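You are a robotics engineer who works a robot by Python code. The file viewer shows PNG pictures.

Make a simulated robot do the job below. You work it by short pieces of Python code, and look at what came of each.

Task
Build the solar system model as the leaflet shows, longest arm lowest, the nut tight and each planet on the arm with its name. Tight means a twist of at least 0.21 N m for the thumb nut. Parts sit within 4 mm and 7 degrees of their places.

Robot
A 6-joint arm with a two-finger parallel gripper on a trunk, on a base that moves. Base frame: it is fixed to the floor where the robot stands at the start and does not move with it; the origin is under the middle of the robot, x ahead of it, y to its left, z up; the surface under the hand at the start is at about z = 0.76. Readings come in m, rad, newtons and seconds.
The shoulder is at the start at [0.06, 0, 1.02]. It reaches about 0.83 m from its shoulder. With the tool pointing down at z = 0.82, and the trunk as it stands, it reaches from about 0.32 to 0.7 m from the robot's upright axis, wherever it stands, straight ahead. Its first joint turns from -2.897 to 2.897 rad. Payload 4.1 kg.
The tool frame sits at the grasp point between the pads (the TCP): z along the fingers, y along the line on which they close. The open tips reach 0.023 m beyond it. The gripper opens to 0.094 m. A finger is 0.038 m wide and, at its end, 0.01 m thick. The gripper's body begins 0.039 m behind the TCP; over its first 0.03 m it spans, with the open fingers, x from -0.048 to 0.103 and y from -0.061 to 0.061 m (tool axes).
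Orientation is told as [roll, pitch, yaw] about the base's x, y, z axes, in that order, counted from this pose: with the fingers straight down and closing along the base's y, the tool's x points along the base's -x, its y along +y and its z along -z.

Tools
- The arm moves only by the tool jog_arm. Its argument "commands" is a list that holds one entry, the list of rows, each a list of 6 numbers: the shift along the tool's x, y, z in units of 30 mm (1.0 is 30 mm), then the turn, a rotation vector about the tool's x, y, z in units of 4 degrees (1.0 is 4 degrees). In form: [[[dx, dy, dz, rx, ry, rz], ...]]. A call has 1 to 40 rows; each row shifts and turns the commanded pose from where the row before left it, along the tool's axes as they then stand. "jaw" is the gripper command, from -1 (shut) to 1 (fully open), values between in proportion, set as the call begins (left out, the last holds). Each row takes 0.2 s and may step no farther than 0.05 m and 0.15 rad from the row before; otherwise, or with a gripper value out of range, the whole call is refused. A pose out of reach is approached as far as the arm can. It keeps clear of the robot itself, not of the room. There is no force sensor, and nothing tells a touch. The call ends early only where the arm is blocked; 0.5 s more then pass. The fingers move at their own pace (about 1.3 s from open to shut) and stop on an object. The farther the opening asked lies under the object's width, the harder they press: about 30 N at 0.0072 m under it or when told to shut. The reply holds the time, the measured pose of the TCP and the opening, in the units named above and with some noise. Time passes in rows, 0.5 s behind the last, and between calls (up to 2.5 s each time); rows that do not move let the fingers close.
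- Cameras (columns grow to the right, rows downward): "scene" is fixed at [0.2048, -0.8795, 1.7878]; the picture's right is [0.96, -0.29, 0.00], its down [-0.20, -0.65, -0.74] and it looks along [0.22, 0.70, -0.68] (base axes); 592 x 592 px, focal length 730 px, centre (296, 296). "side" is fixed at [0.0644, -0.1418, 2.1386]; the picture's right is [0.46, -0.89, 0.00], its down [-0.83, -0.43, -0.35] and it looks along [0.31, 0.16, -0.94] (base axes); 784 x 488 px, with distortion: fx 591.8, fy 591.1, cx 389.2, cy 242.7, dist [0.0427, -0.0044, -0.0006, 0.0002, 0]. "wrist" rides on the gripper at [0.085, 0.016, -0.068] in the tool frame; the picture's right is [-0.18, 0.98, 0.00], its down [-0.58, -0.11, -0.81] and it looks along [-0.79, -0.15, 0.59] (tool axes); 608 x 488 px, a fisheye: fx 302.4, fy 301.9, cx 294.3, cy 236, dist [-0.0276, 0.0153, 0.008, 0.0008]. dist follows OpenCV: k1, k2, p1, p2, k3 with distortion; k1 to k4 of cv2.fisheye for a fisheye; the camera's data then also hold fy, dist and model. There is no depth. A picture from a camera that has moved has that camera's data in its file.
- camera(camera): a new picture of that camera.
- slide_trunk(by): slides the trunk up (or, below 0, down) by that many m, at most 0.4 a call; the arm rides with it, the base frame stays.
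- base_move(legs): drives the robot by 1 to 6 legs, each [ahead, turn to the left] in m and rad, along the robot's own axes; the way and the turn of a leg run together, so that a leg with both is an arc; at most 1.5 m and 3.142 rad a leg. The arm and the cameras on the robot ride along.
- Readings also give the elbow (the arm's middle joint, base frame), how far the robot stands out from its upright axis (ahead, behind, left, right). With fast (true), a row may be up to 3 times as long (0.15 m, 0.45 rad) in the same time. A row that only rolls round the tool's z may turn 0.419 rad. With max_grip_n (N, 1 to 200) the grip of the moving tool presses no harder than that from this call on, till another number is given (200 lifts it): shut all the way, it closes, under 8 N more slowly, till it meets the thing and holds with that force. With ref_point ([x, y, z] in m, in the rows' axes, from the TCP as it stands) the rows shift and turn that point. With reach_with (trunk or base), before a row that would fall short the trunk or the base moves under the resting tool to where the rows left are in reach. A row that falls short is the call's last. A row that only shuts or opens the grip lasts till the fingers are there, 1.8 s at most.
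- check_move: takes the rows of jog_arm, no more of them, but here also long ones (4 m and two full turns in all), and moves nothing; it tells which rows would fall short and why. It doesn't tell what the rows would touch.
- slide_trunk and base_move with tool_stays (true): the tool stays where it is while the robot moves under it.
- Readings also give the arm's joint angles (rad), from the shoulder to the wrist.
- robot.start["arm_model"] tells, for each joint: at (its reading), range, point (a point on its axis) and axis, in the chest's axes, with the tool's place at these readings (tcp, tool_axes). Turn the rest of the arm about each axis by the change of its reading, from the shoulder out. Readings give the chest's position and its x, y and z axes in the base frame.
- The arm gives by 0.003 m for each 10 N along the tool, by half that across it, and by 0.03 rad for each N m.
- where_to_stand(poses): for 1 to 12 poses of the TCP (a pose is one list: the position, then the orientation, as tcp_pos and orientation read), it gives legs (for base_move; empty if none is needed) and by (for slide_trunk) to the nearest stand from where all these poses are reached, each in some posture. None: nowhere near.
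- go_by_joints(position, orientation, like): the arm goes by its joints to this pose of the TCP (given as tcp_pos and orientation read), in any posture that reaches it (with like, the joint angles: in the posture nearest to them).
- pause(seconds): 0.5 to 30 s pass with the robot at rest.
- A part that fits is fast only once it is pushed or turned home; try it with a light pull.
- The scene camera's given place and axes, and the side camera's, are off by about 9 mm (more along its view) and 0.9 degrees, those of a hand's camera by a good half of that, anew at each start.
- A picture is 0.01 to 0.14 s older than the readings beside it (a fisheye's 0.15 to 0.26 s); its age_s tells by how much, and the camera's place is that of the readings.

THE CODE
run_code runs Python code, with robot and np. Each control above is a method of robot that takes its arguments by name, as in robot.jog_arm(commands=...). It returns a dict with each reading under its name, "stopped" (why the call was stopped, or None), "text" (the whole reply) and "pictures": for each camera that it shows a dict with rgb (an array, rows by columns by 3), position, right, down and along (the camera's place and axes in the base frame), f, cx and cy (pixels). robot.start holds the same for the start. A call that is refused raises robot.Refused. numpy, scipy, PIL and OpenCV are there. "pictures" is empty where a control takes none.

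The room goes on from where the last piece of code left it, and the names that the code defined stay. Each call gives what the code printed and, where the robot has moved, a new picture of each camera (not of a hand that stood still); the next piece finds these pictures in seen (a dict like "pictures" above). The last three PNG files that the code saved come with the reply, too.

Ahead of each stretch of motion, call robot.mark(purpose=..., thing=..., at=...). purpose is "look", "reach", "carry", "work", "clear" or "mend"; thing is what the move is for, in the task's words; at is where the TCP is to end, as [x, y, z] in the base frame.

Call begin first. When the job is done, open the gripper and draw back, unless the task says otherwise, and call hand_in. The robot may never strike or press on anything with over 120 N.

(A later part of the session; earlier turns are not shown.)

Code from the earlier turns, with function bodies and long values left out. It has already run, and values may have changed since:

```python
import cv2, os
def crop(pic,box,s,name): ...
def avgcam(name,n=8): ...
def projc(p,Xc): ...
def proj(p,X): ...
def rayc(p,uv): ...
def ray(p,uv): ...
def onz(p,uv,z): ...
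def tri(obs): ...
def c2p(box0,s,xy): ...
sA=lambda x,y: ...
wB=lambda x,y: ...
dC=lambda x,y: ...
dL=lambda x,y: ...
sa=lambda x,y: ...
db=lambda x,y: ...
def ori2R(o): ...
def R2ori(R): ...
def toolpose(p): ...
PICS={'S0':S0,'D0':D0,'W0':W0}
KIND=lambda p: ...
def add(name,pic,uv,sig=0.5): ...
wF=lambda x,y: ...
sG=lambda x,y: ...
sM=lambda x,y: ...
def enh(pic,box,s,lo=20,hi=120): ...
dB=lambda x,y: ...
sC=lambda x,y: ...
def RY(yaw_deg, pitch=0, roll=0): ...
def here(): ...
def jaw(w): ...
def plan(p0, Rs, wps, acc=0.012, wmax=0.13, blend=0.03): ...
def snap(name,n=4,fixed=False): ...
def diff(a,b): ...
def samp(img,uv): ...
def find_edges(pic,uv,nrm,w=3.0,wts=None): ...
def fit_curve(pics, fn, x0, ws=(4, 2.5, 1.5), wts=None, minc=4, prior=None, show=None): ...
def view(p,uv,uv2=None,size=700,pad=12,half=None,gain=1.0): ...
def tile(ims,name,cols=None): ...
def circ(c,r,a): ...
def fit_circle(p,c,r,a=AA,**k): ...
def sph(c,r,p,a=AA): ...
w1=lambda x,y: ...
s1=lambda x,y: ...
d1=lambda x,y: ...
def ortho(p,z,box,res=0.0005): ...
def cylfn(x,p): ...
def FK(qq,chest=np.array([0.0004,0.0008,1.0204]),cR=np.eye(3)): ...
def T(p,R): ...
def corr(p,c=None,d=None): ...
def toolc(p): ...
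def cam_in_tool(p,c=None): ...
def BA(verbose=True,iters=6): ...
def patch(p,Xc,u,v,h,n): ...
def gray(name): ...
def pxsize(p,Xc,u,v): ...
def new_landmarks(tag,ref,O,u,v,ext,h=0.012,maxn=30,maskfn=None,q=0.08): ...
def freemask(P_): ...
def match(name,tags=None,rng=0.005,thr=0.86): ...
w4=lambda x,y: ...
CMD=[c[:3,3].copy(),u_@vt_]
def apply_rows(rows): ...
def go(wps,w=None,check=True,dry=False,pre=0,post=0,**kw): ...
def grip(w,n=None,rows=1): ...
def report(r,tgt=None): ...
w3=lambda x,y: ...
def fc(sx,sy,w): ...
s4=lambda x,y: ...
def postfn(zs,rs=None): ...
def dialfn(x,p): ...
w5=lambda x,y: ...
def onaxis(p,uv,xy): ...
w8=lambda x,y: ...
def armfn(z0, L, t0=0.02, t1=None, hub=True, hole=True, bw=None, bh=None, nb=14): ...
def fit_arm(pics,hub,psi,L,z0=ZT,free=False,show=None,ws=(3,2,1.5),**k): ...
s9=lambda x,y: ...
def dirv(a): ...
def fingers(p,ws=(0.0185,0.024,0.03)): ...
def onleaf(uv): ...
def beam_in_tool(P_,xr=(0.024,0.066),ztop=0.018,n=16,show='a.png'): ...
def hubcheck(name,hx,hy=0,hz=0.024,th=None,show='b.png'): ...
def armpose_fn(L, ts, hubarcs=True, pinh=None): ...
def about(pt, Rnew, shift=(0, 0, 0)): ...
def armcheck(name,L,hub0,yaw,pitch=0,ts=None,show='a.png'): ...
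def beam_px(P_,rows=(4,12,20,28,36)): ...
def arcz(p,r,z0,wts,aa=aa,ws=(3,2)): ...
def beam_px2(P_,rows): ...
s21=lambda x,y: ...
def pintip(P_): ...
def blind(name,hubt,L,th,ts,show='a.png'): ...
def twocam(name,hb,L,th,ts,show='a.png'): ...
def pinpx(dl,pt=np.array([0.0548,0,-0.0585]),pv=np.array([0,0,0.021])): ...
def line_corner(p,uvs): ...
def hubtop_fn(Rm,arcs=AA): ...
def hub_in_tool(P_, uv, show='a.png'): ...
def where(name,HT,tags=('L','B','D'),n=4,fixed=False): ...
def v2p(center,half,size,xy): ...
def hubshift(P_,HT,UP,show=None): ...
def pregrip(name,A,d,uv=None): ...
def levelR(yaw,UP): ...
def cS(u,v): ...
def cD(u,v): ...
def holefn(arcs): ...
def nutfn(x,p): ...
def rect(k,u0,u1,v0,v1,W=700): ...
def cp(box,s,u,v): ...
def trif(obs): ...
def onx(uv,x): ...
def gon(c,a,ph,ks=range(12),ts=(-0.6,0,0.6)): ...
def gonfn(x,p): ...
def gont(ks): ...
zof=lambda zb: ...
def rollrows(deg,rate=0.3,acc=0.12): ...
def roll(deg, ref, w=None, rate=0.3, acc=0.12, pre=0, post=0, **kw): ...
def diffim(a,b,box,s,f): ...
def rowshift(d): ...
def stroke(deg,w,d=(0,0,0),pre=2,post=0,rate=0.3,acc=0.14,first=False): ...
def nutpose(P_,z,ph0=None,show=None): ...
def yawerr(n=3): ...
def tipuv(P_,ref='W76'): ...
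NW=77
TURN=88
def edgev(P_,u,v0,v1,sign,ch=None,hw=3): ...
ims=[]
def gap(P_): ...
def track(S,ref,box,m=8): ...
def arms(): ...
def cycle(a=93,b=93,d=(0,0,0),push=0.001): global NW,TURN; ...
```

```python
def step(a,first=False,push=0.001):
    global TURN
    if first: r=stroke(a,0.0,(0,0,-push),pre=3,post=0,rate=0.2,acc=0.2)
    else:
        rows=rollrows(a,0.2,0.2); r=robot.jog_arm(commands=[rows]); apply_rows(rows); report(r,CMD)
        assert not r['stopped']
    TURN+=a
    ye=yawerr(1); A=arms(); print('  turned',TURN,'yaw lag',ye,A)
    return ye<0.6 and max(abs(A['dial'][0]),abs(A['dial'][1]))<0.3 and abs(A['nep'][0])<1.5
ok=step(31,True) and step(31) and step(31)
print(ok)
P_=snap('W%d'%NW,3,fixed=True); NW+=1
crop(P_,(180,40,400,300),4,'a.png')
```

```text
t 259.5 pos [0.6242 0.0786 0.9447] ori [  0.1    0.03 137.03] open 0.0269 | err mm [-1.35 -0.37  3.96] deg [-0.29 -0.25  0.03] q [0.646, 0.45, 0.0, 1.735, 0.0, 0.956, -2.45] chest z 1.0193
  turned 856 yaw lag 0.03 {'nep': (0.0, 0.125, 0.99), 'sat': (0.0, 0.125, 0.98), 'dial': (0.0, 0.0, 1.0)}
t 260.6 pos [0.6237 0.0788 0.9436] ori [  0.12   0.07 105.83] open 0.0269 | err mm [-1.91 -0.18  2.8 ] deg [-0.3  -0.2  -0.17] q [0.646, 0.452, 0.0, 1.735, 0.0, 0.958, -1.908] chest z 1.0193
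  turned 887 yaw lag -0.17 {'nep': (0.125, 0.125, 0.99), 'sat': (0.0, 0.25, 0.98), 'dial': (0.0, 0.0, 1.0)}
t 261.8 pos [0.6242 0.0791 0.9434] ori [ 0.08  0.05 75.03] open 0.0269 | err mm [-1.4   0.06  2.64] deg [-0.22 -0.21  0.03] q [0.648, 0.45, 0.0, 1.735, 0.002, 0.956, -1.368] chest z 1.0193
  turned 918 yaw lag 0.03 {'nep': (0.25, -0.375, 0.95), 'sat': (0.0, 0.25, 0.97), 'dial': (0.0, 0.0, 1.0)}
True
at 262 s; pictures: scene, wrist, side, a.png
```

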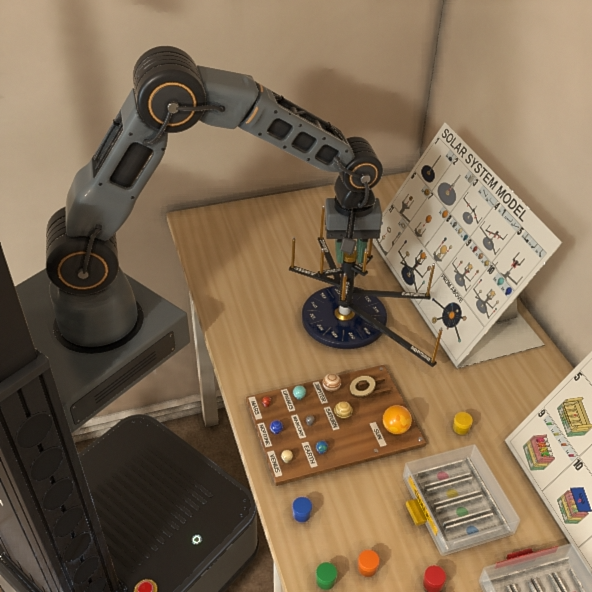

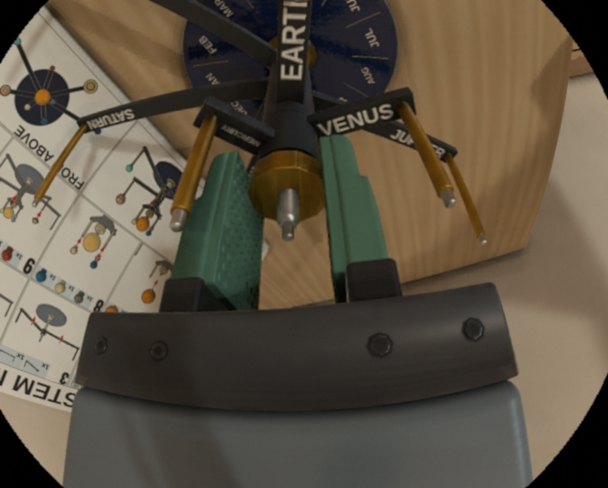

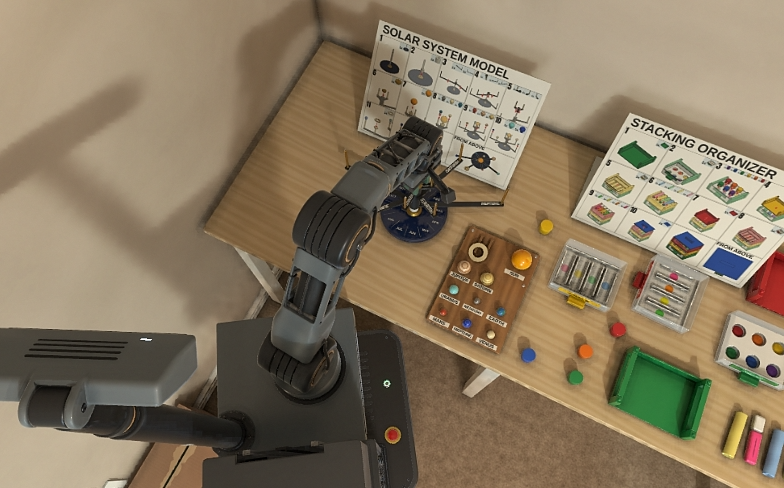

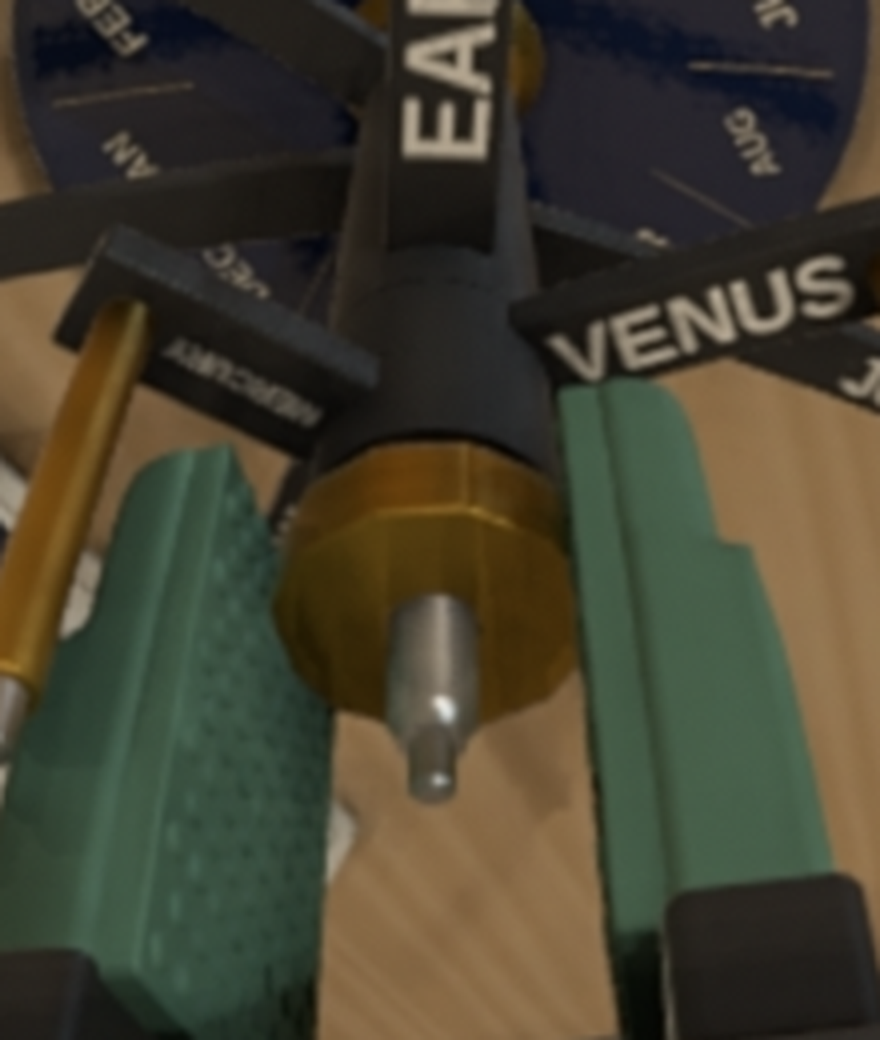

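```python
r=stroke(-93,0.036,(0,0,0.0007),pre=3,post=1,first=True)
P_=snap('W%d'%NW,3); NW+=1
print('  nut',nutpose(P_,0.015),gap(P_))
ok=step(31,True) and step(31) and step(31)
print(ok)
P_=snap('W%d'%NW,3,fixed=True); NW+=1
crop(P_,(150,40,400,300),4,'a.png')
```

```text
t 265.0 pos [0.6266 0.0785 0.9438] ori [  0.31  -0.01 168.3 ] open 0.0359 | err mm [ 1.02 -0.46  2.35] deg [-0.5  -0.23  0.3 ] q [0.646, 0.454, 0.0, 1.731, -0.003, 0.958, -2.993] chest z 1.0193
  nut (array([-1.36, -0.05, 14.33]), np.float64(7.3), (0.17, 29)) [ 4.57 52.45]
t 267.4 pos [0.6239 0.0772 0.9439] ori [  0.25  -0.01 137.11] open 0.0273 | err mm [-1.7  -1.83  3.48] deg [-0.38 -0.12  0.11] q [0.648, 0.454, 0.0, 1.731, -0.002, 0.96, -2.45] chest z 1.0193
  turned 949 yaw lag 0.11 {'nep': (0.25, -0.875, 0.98), 'sat': (0.0, 0.25, 0.96), 'dial': (0.0, 0.0, 1.0)}
t 268.6 pos [0.6246 0.0771 0.9432] ori [  0.17   0.   105.89] open 0.0273 | err mm [-0.97 -1.92  2.68] deg [-0.25 -0.14 -0.11] q [0.648, 0.454, 0.0, 1.733, 0.0, 0.96, -1.908] chest z 1.0193
  turned 980 yaw lag -0.11 {'nep': (0.375, -1.25, 0.95), 'sat': (0.0, 0.25, 0.96), 'dial': (0.0, 0.0, 1.0)}
t 269.7 pos [0.6232 0.0777 0.9431] ori [ 0.19  0.02 74.9 ] open 0.0273 | err mm [-2.43 -1.27  2.64] deg [-0.17 -0.11 -0.1 ] q [0.649, 0.452, 0.0, 1.737, 0.002, 0.956, -1.368] chest z 1.0193
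  turned 1011 yaw lag -0.1 {'nep': (0.375, -1.375, 0.95), 'sat': (0.0, 0.25, 0.96), 'dial': (0.0, 0.0, 1.0)}
True
at 270 s; pictures: scene, wrist, side, a.png
```

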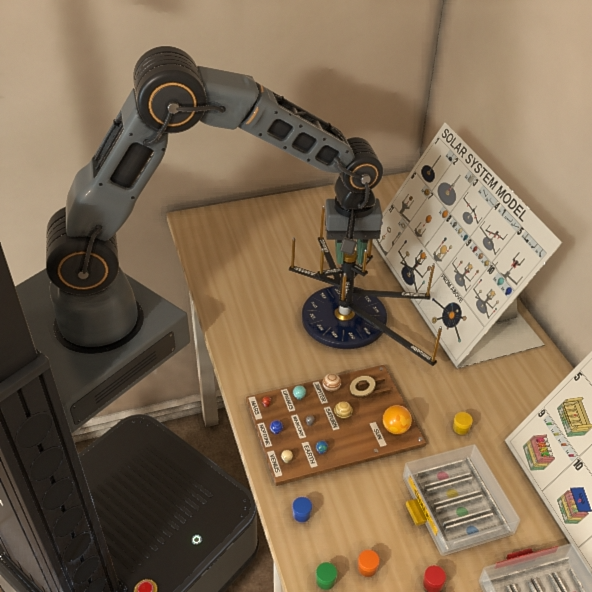

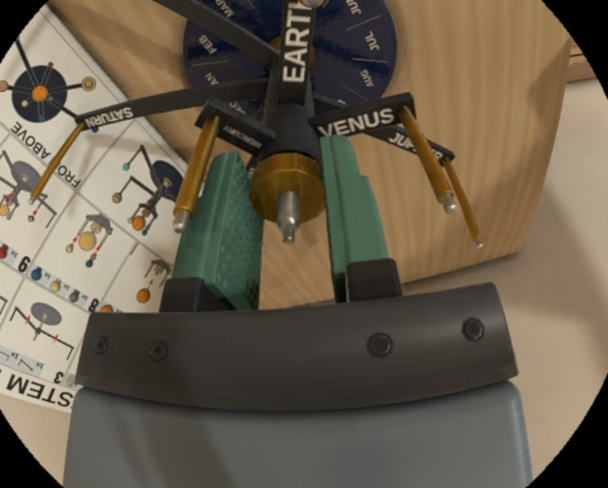

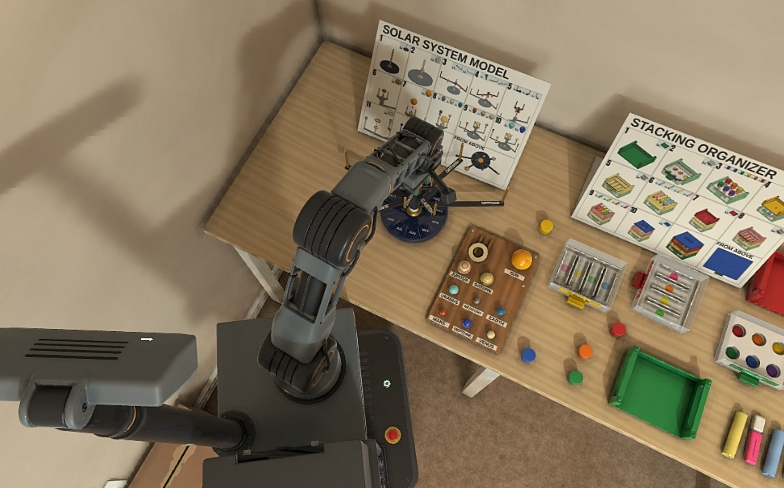

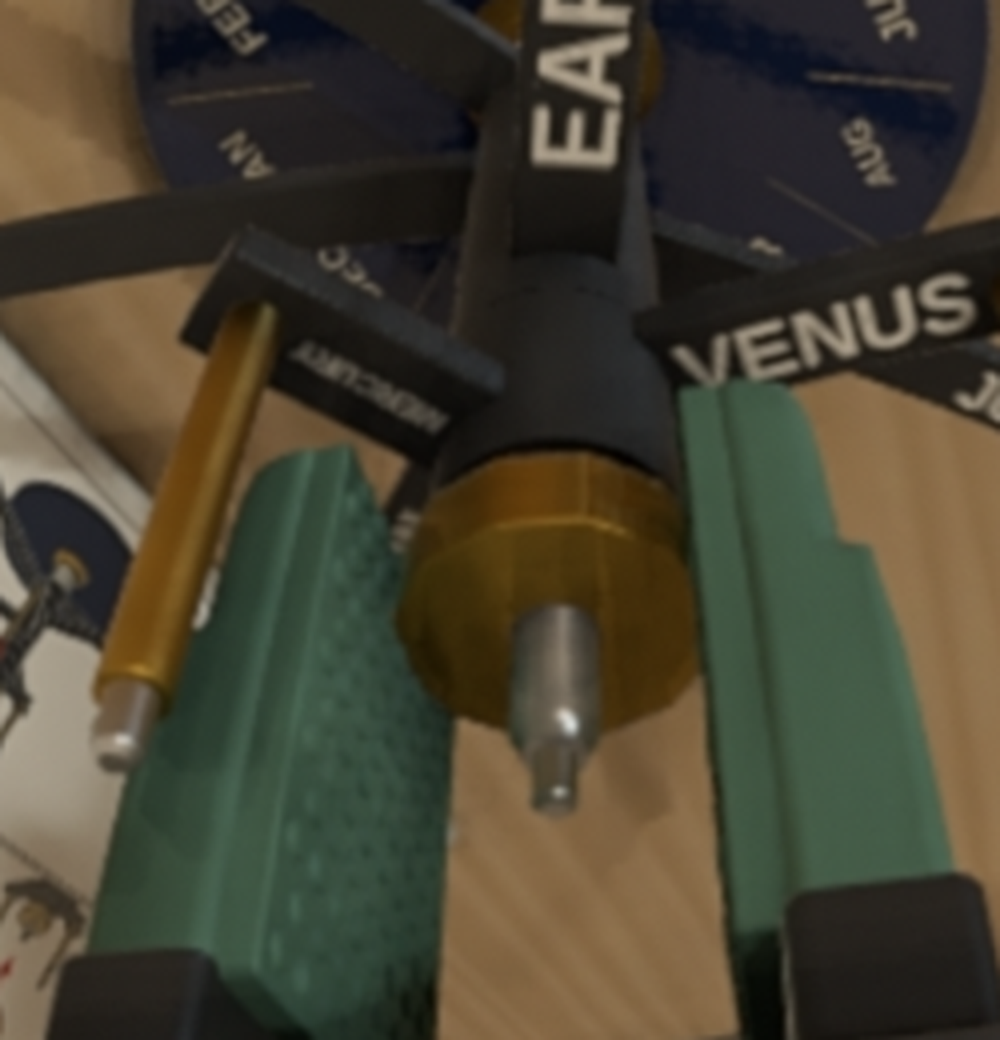

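```python
r=stroke(-93,0.036,(-0.0003,0.0004,0.0009),pre=3,post=1,first=True)
P_=snap('W%d'%NW,3); NW+=1
print('  nut',nutpose(P_,0.015),gap(P_))
ok=step(31,True) and step(31) and step(31)
print(ok)
P_=snap('W%d'%NW,3,fixed=True); NW+=1
crop(P_,(150,40,400,300),4,'a.png')
```

```text
t 272.3 pos [0.6263 0.078  0.9431] ori [ -0.09  -0.22 168.25] open 0.0358 | err mm [ 1.01 -1.36  1.68] deg [-0.06 -0.11  0.25] q [0.646, 0.452, 0.0, 1.731, 0.002, 0.96, -2.995] chest z 1.0193
  nut (array([-1.64, -0.01, 15.08]), np.float64(5.7), (0.18, 28)) [ 4.55 52.61]
t 274.8 pos [0.6255 0.0776 0.9447] ori [  0.03  -0.07 137.1 ] open 0.0274 | err mm [ 0.24 -1.78  4.33] deg [-0.17 -0.23  0.1 ] q [0.648, 0.452, 0.0, 1.733, 0.002, 0.958, -2.452] chest z 1.0193
  turned 1042 yaw lag 0.1 {'nep': (0.375, -1.375, 0.95), 'sat': (0.0, 0.0, 0.99), 'dial': (0.0, 0.0, 1.0)}
t 276.0 pos [0.6247 0.0782 0.9444] ori [ -0.03   0.01 106.13] open 0.0274 | err mm [-0.6  -1.21  4.02] deg [-0.21 -0.33  0.13] q [0.648, 0.45, 0.0, 1.735, 0.002, 0.956, -1.911] chest z 1.0193
  turned 1073 yaw lag 0.13 {'nep': (0.375, -1.5, 0.95), 'sat': (0.0, 0.0, 1.0), 'dial': (0.0, 0.0, 1.0)}
t 277.1 pos [0.6242 0.0784 0.9436] ori [-0.04  0.05 74.98] open 0.0274 | err mm [-1.09 -1.02  3.27] deg [-0.26 -0.33 -0.02] q [0.648, 0.45, 0.0, 1.737, 0.002, 0.955, -1.372] chest z 1.0193
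  turned 1104 yaw lag -0.02 {'nep': (0.375, -1.625, 0.95), 'sat': (0.0, 0.0, 1.0), 'dial': (0.0, 0.0, 1.0)}
True
at 277 s; pictures: scene, wrist, side, a.png
```

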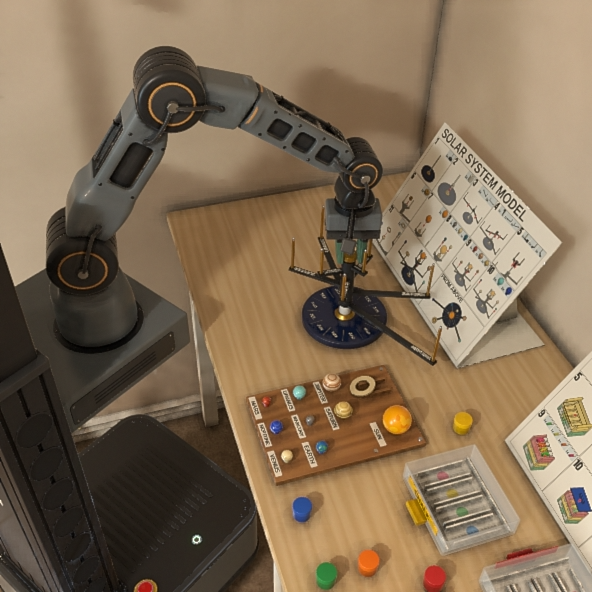

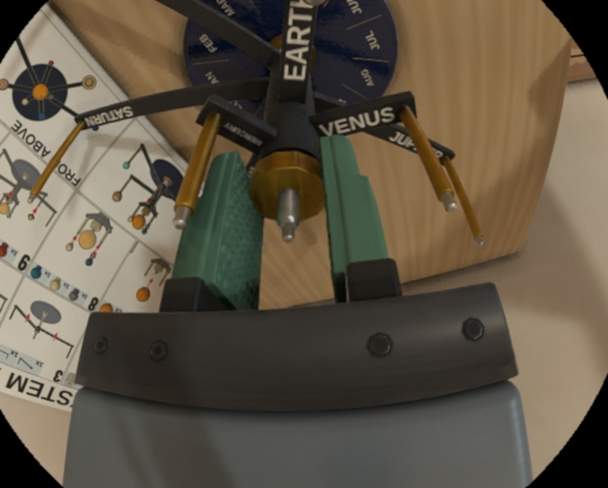

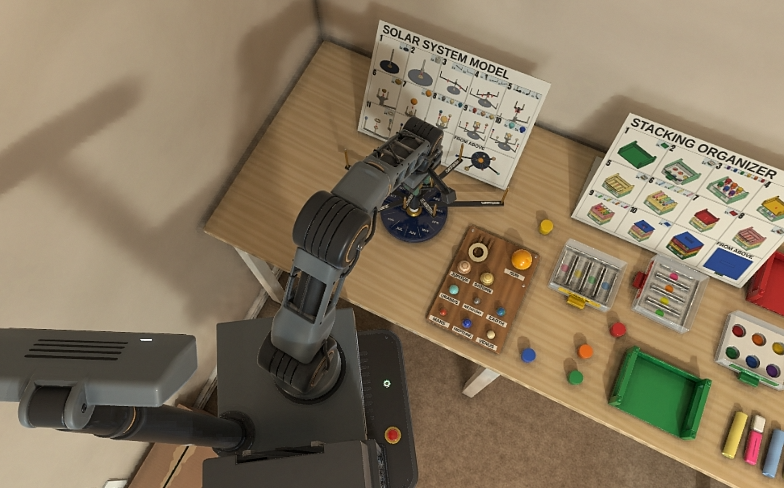

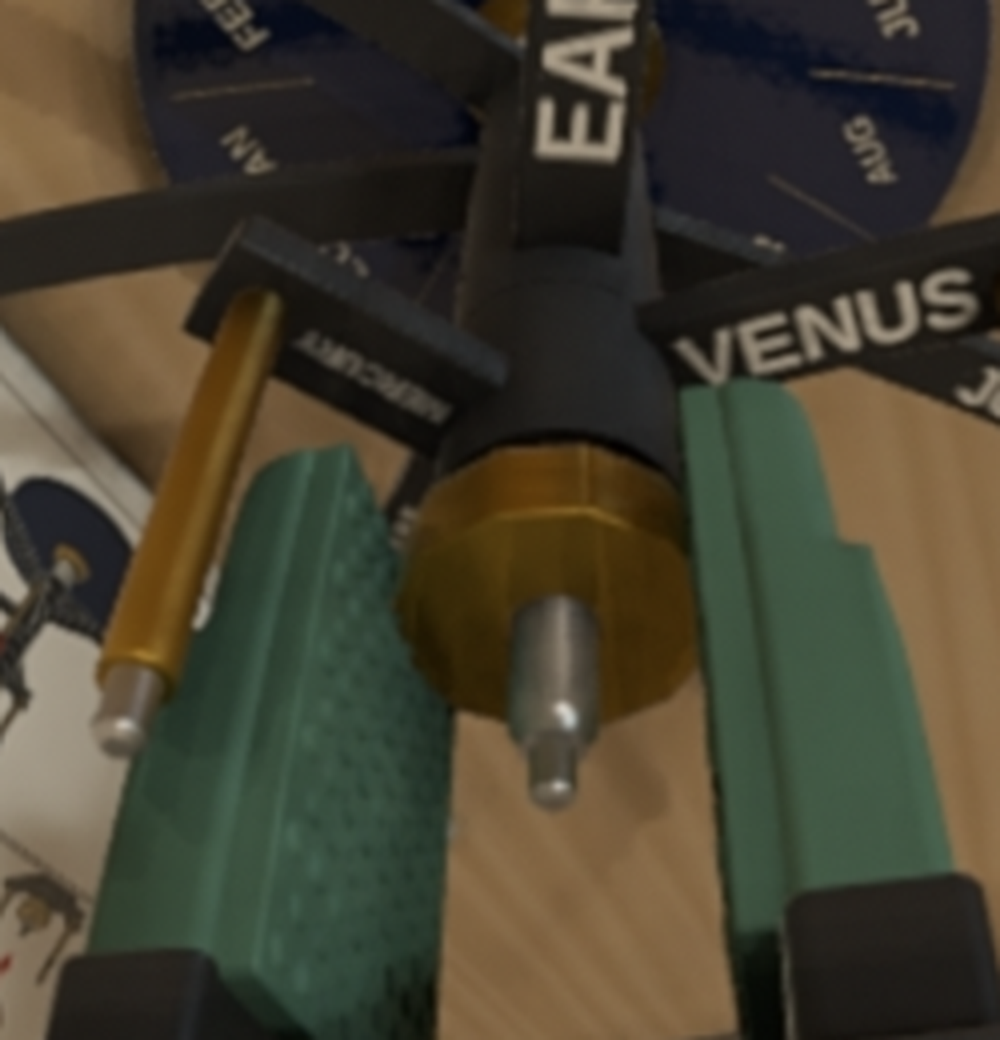

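```python
r=stroke(-93,0.036,(-0.0003,0.0003,0.0007),pre=3,post=1,first=True)
P_=snap('W%d'%NW,3); NW+=1
print('  nut',nutpose(P_,0.015),gap(P_))
def step(a,first=False,push=0.001):
    global TURN
    if first: r=stroke(a,0.0,(0,0,-push),pre=3,post=0,rate=0.2,acc=0.2)
    else:
        rows=rollrows(a,0.2,0.2); r=robot.jog_arm(commands=[rows]); apply_rows(rows); report(r,CMD)
        assert not r['stopped']
    TURN+=a
    ye=yawerr(1); A=arms(); P_=snap('T%d'%TURN if False else 'Wt%d'%TURN,2)
    print('  turned',TURN,'yaw lag',ye,A,nutpose(P_,0.015))
    return ye<0.45 and max(abs(A['dial'][0]),abs(A['dial'][1]))<0.3 and abs(A['nep'][0])<1.5
ok=step(31,True) and step(31) and step(31)
print(ok)
P_=snap('W%d'%NW,3,fixed=True); NW+=1
crop(P_,(150,40,400,300),4,'a.png')
```

```text
t 280.4 pos [0.6245 0.0804 0.9444] ori [  0.04  -0.02 168.09] open 0.0358 | err mm [-0.49  0.66  3.34] deg [-0.24 -0.28  0.09] q [0.642, 0.45, 0.0, 1.737, -0.002, 0.956, -2.986] chest z 1.0193
  nut (array([ 0.37,  1.53, 14.46]), np.float64(9.6), (0.14, 30)) [ 4.13 53.31]
t 282.8 pos [0.624  0.0785 0.9429] ori [  0.14  -0.08 137.42] open 0.0270 | err mm [-1.05 -1.16  2.81] deg [-0.24 -0.15  0.42] q [0.646, 0.452, 0.0, 1.735, 0.0, 0.958, -2.454] chest z 1.0193
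  turned 1135 yaw lag 0.42 {'nep': (0.25, -1.75, 0.95), 'sat': (0.0, 0.0, 0.99), 'dial': (0.0, 0.0, 1.0)} (array([-0.19,  0.09, 14.56]), np.float64(6.8), (0.18, 26))
t 284.0 pos [0.624  0.0786 0.9423] ori [  0.25   0.   106.28] open 0.0270 | err mm [-1.04 -1.11  2.26] deg [-0.27 -0.07  0.28] q [0.646, 0.452, 0.0, 1.737, 0.002, 0.956, -1.916] chest z 1.0193
  turned 1166 yaw lag 0.28 {'nep': (0.375, -1.875, 0.95), 'sat': (0.0, 0.0, 0.99), 'dial': (0.0, 0.0, 1.0)} (array([-0.21,  0.09, 14.55]), np.float64(9.4), (0.12, 29))
t 285.2 pos [0.6234 0.0793 0.9434] ori [ 0.14  0.06 75.04] open 0.0270 | err mm [-1.58 -0.43  3.31] deg [-0.22 -0.15  0.05] q [0.646, 0.452, 0.0, 1.737, 0.003, 0.955, -1.368] chest z 1.0193
  turned 1197 yaw lag 0.05 {'nep': (0.375, -2.0, 0.94), 'sat': (0.0, 0.0, 0.99), 'dial': (0.0, 0.0, 1.0)} (array([-1.72, -0.21, 15.74]), np.float64(5.9), (0.17, 31))
True
at 285 s; pictures: scene, wrist, side, a.png
```

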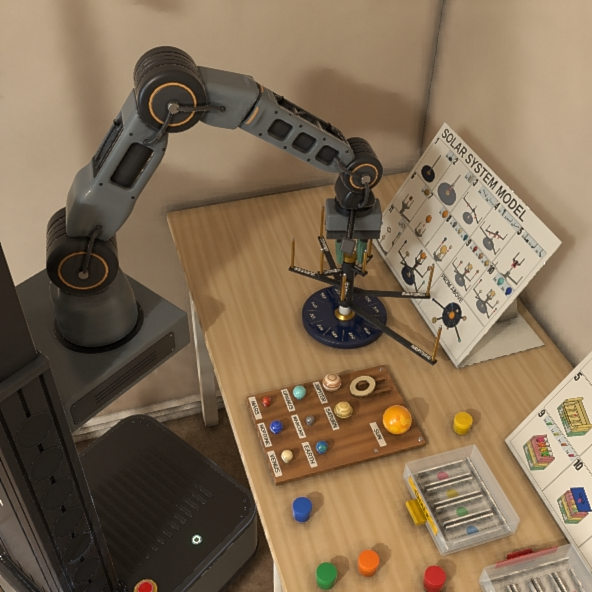

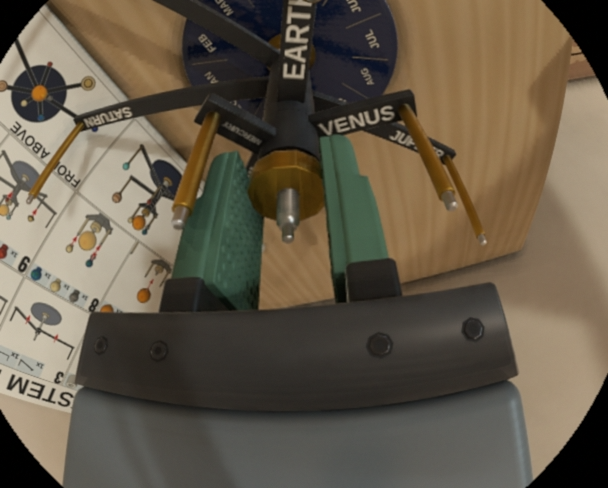

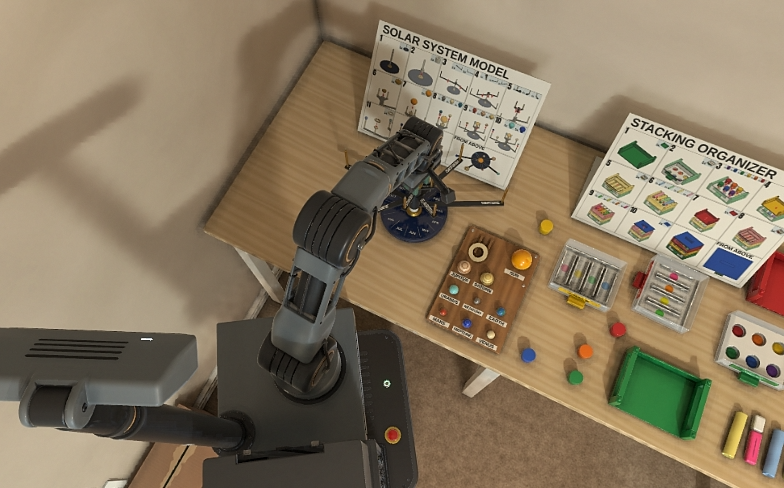

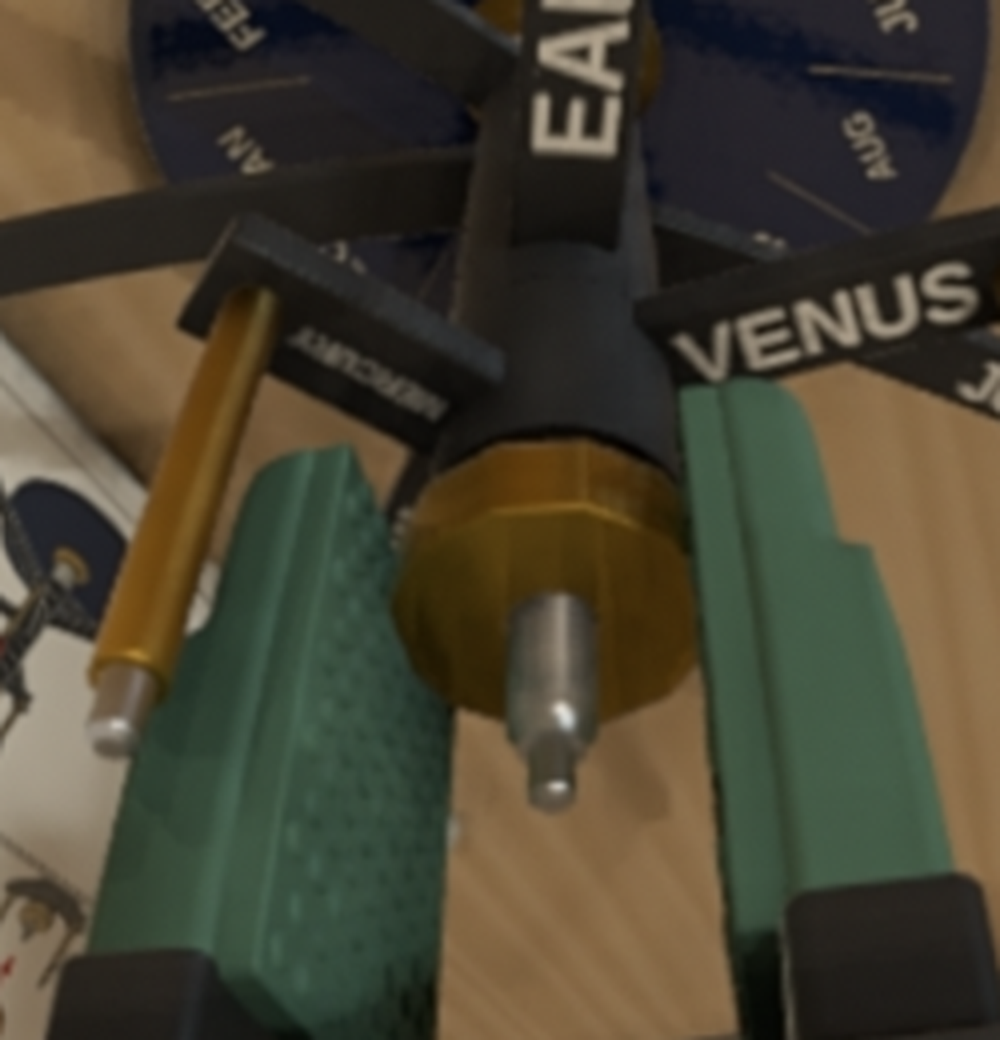

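```python
r=stroke(-93,0.036,(0,-0.0002,0.0008),pre=3,post=1,first=True)
P_=snap('W%d'%NW,3); NW+=1
print('  nut',nutpose(P_,0.015),gap(P_))
ok=step(31,True) and step(31) and step(31)
print(ok)
P_=snap('W%d'%NW,3,fixed=True); NW+=1
crop(P_,(150,40,400,300),4,'a.png')
```

```text
t 288.4 pos [0.6242 0.079  0.9427] ori [ -0.02  -0.04 168.24] open 0.0360 | err mm [-0.8  -0.49  1.8 ] deg [-0.17 -0.26  0.24] q [0.646, 0.452, 0.0, 1.735, 0.003, 0.958, -2.997] chest z 1.0193
  nut (array([-0.6 ,  0.76, 15.06]), np.float64(9.3), (0.12, 28)) [ 4.24 54.68]
t 290.9 pos [0.6242 0.079  0.9428] ori [ -0.08  -0.07 136.86] open 0.0270 | err mm [-0.77 -0.47  2.96] deg [-0.09 -0.3  -0.14] q [0.646, 0.452, 0.0, 1.735, 0.002, 0.956, -2.449] chest z 1.0193
  turned 1228 yaw lag -0.14 {'nep': (0.375, -2.0, 0.94), 'sat': (0.0, 0.0, 0.99), 'dial': (0.0, 0.0, 1.0)} (array([-0.74,  0.09, 15.13]), np.float64(8.9), (0.13, 26))
t 292.0 pos [0.6239 0.0787 0.9427] ori [ -0.03  -0.13 106.09] open 0.0270 | err mm [-1.09 -0.84  2.83] deg [-0.07 -0.3   0.09] q [0.648, 0.45, 0.0, 1.738, 0.003, 0.953, -1.911] chest z 1.0193
  turned 1259 yaw lag 0.09 {'nep': (0.375, -2.125, 0.93), 'sat': (0.0, 0.0, 0.99), 'dial': (0.0, 0.0, 1.0)} (array([-0.27,  0.07, 14.73]), np.float64(7.1), (0.19, 30))
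t 293.1 pos [0.6245 0.0778 0.9423] ori [-0.1  -0.11 75.08] open 0.0270 | err mm [-0.51 -1.69  2.42] deg [-0.12 -0.42  0.08] q [0.648, 0.449, 0.0, 1.74, 0.003, 0.951, -1.37] chest z 1.0194
  turned 1290 yaw lag 0.08 {'nep': (0.625, -2.25, 0.92), 'sat': (0.0, 0.0, 0.99), 'dial': (0.0, 0.0, 1.0)} (array([-0.1 ,  0.25, 14.73]), np.float64(18.0), (0.18, 29))
True
at 293 s; pictures: scene, wrist, side, a.png
```

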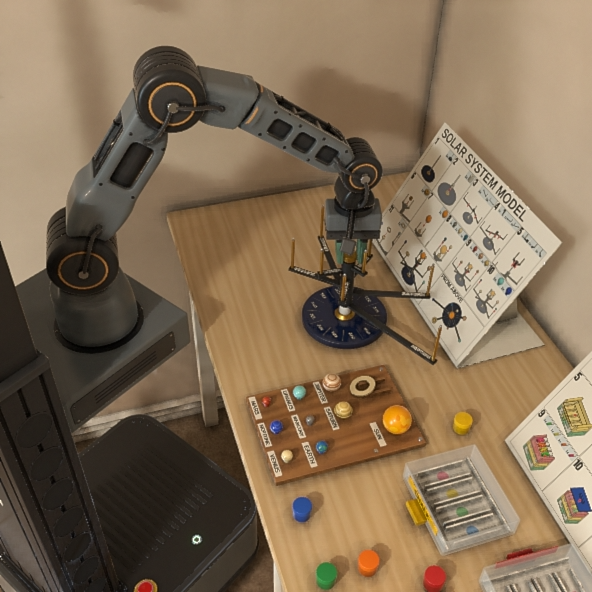

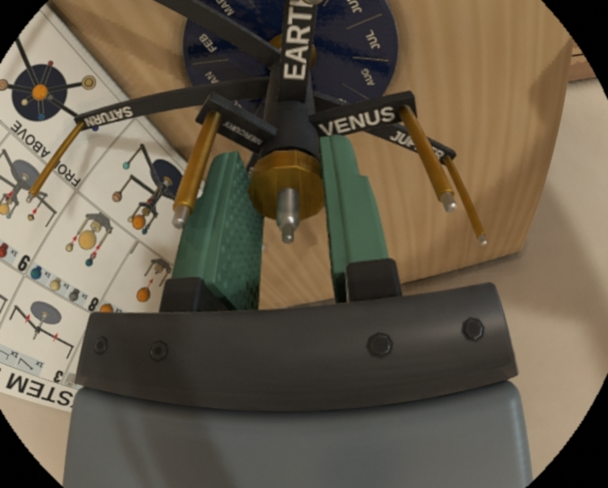

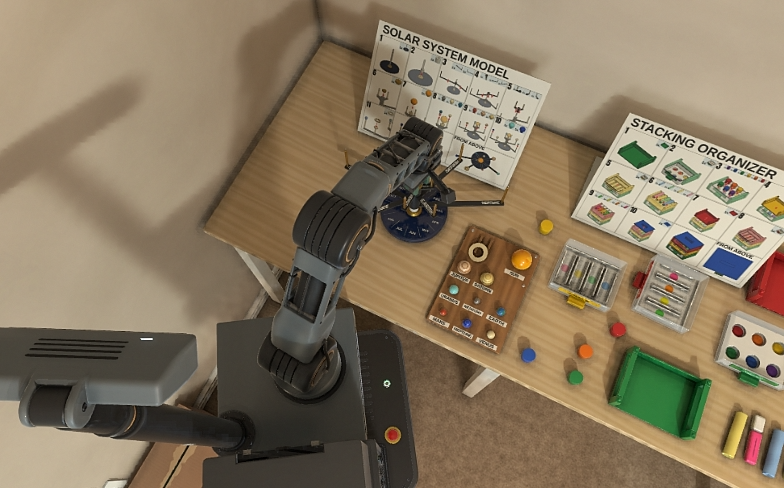

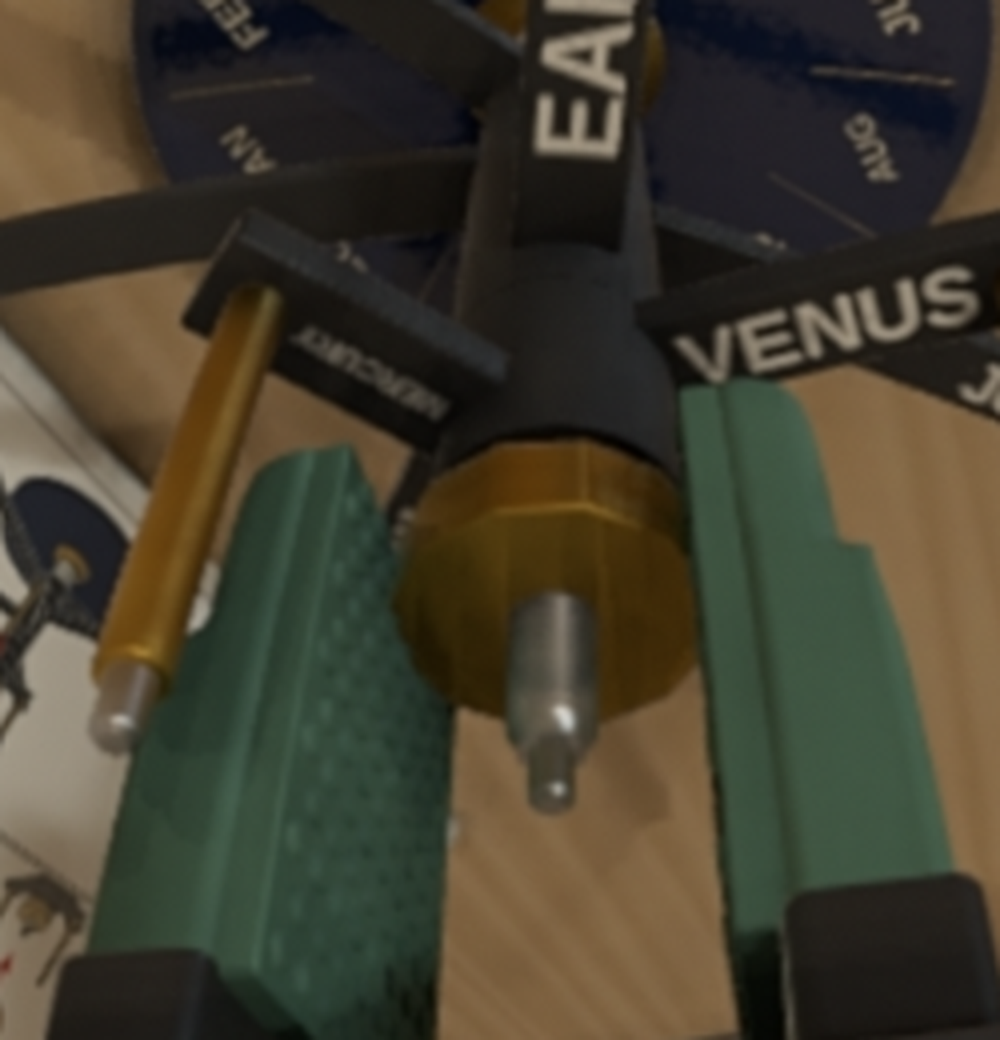

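```python
r=stroke(-93,0.036,(0,0,0.0008),pre=3,post=1,first=True)
P_=snap('W%d'%NW,3); NW+=1
print('  nut',nutpose(P_,0.015),gap(P_))
ok=step(31,True) and step(31) and step(31)
print(ok)
P_=snap('W%d'%NW,3,fixed=True); NW+=1
crop(P_,(150,40,400,300),4,'a.png')
```

```text
t 296.1 pos [0.6247 0.0783 0.9431] ori [ -0.    -0.14 168.31] open 0.0360 | err mm [-0.25 -1.16  2.44] deg [-0.17 -0.16  0.31] q [0.646, 0.452, 0.0, 1.735, 0.0, 0.958, -2.995] chest z 1.0193
  nut (array([-0.16,  0.3 , 14.53]), np.float64(8.0), (0.17, 26)) [ 3.98 55.45]
t 298.5 pos [0.6246 0.0797 0.9424] ori [  0.08  -0.02 137.18] open 0.0271 | err mm [-0.35  0.16  2.74] deg [-0.24 -0.23  0.18] q [0.648, 0.452, 0.0, 1.735, 0.002, 0.958, -2.454] chest z 1.0193
  turned 1321 yaw lag 0.18 {'nep': (0.5, -2.25, 0.93), 'sat': (0.0, 0.0, 0.99), 'dial': (0.0, 0.0, 1.0)} (array([-0.82, -0.1 , 15.34]), np.float64(8.2), (0.21, 27))
t 299.6 pos [0.624  0.08   0.9433] ori [  0.14  -0.08 106.1 ] open 0.0271 | err mm [-0.99  0.45  3.61] deg [-0.16 -0.14  0.1 ] q [0.648, 0.452, 0.0, 1.737, 0.003, 0.955, -1.911] chest z 1.0193
  turned 1352 yaw lag 0.1 {'nep': (0.5, -2.25, 0.93), 'sat': (0.0, 0.0, 0.99), 'dial': (0.0, 0.0, 1.0)} (array([-0.74,  0.04, 15.4 ]), np.float64(10.1), (0.15, 29))
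t 300.8 pos [0.6235 0.0784 0.9426] ori [-0.03 -0.12 75.24] open 0.0271 | err mm [-1.51 -1.06  2.91] deg [-0.09 -0.36  0.24] q [0.648, 0.45, 0.0, 1.738, 0.003, 0.953, -1.372] chest z 1.0193
  turned 1383 yaw lag 0.24 {'nep': (0.5, -2.25, 0.93), 'sat': (0.0, 0.0, 0.99), 'dial': (0.0, 0.0, 1.0)} (array([-0.21,  0.21, 15.  ]), np.float64(7.6), (0.09, 24))
True
at 301 s; pictures: scene, wrist, side, a.png
```

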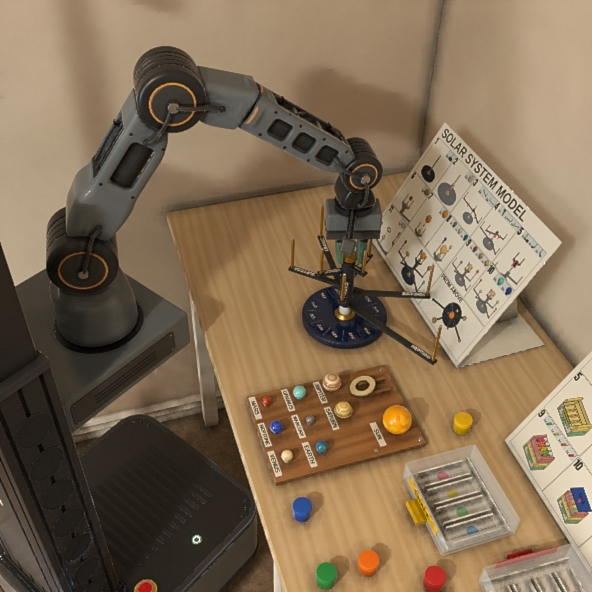

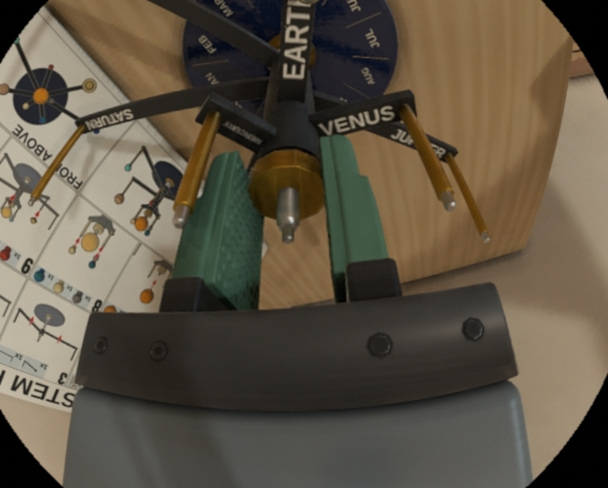

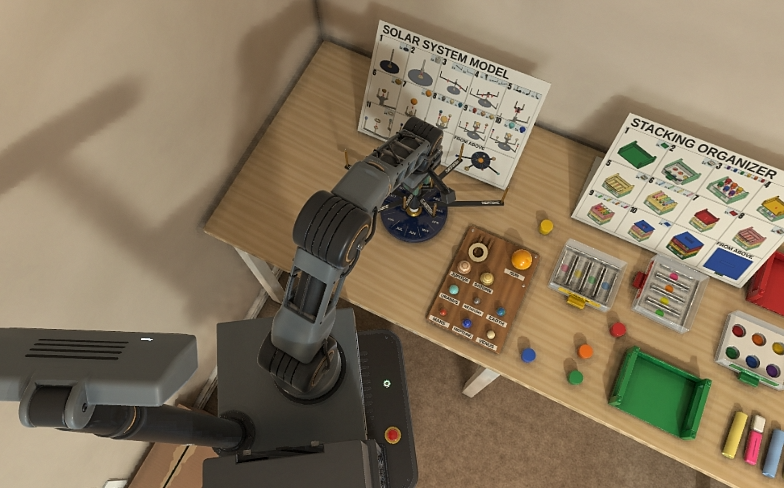

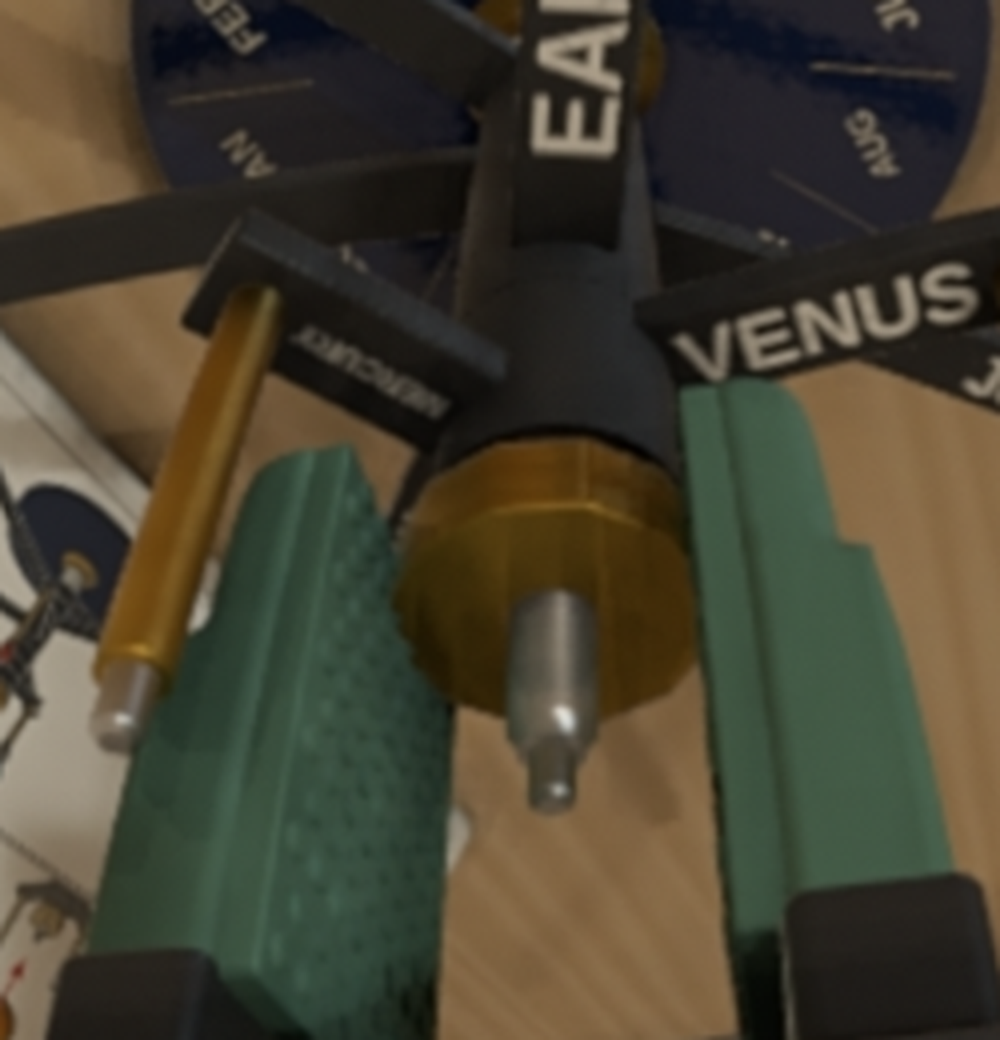

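```python
r=stroke(-93,0.036,(0,0,0.0008),pre=3,post=1,first=True)
P_=snap('W%d'%NW,3); NW+=1
print('  nut',nutpose(P_,0.015),gap(P_))
ok=step(31,True) and step(31) and step(31)
print(ok)
P_=snap('W%d'%NW,3,fixed=True); NW+=1
crop(P_,(150,40,400,300),4,'a.png')
```

```text
t 304.0 pos [0.6233 0.0792 0.9432] ori [  0.16  -0.09 168.42] open 0.0359 | err mm [-1.7  -0.33  2.72] deg [-0.34 -0.18  0.42] q [0.646, 0.452, 0.0, 1.737, -0.003, 0.958, -2.993] chest z 1.0193
  nut (array([ 0.46,  0.3 , 14.76]), np.float64(8.9), (0.15, 28)) [ 3.88 56.09]
t 306.5 pos [0.6236 0.0797 0.9421] ori [  0.24  -0.09 136.91] open 0.0270 | err mm [-1.41  0.21  2.59] deg [-0.31 -0.08 -0.09] q [0.646, 0.452, 0.0, 1.735, 0.0, 0.958, -2.445] chest z 1.0193
  turned 1414 yaw lag -0.09 {'nep': (0.5, -2.25, 0.93), 'sat': (0.0, -0.125, 0.98), 'dial': (0.0, 0.0, 1.0)} (array([-1.11, -0.66, 16.36]), np.float64(9.8), (0.26, 27))
t 307.6 pos [0.6236 0.0793 0.9433] ori [  0.12  -0.1  106.18] open 0.0270 | err mm [-1.39 -0.24  3.84] deg [-0.14 -0.16  0.18] q [0.646, 0.452, 0.0, 1.735, 0.002, 0.956, -1.911] chest z 1.0193
  turned 1445 yaw lag 0.18 {'nep': (0.5, -2.25, 0.92), 'sat': (0.0, -0.125, 0.98), 'dial': (0.0, 0.0, 1.0)} (array([-0.14,  0.07, 15.42]), np.float64(8.7), (0.22, 28))
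t 308.7 pos [0.6226 0.0802 0.943 ] ori [ 0.21 -0.09 75.43] open 0.0270 | err mm [-2.45  0.71  3.5 ] deg [-0.06 -0.12  0.43] q [0.648, 0.452, 0.0, 1.737, 0.003, 0.955, -1.377] chest z 1.0193
  turned 1476 yaw lag 0.43 {'nep': (0.375, -2.25, 0.93), 'sat': (0.0, -0.125, 0.98), 'dial': (0.0, 0.0, 1.0)} (array([ 0.49,  0.28, 15.01]), np.float64(10.0), (0.16, 28))
True
at 309 s; pictures: scene, wrist, side, a.png
```

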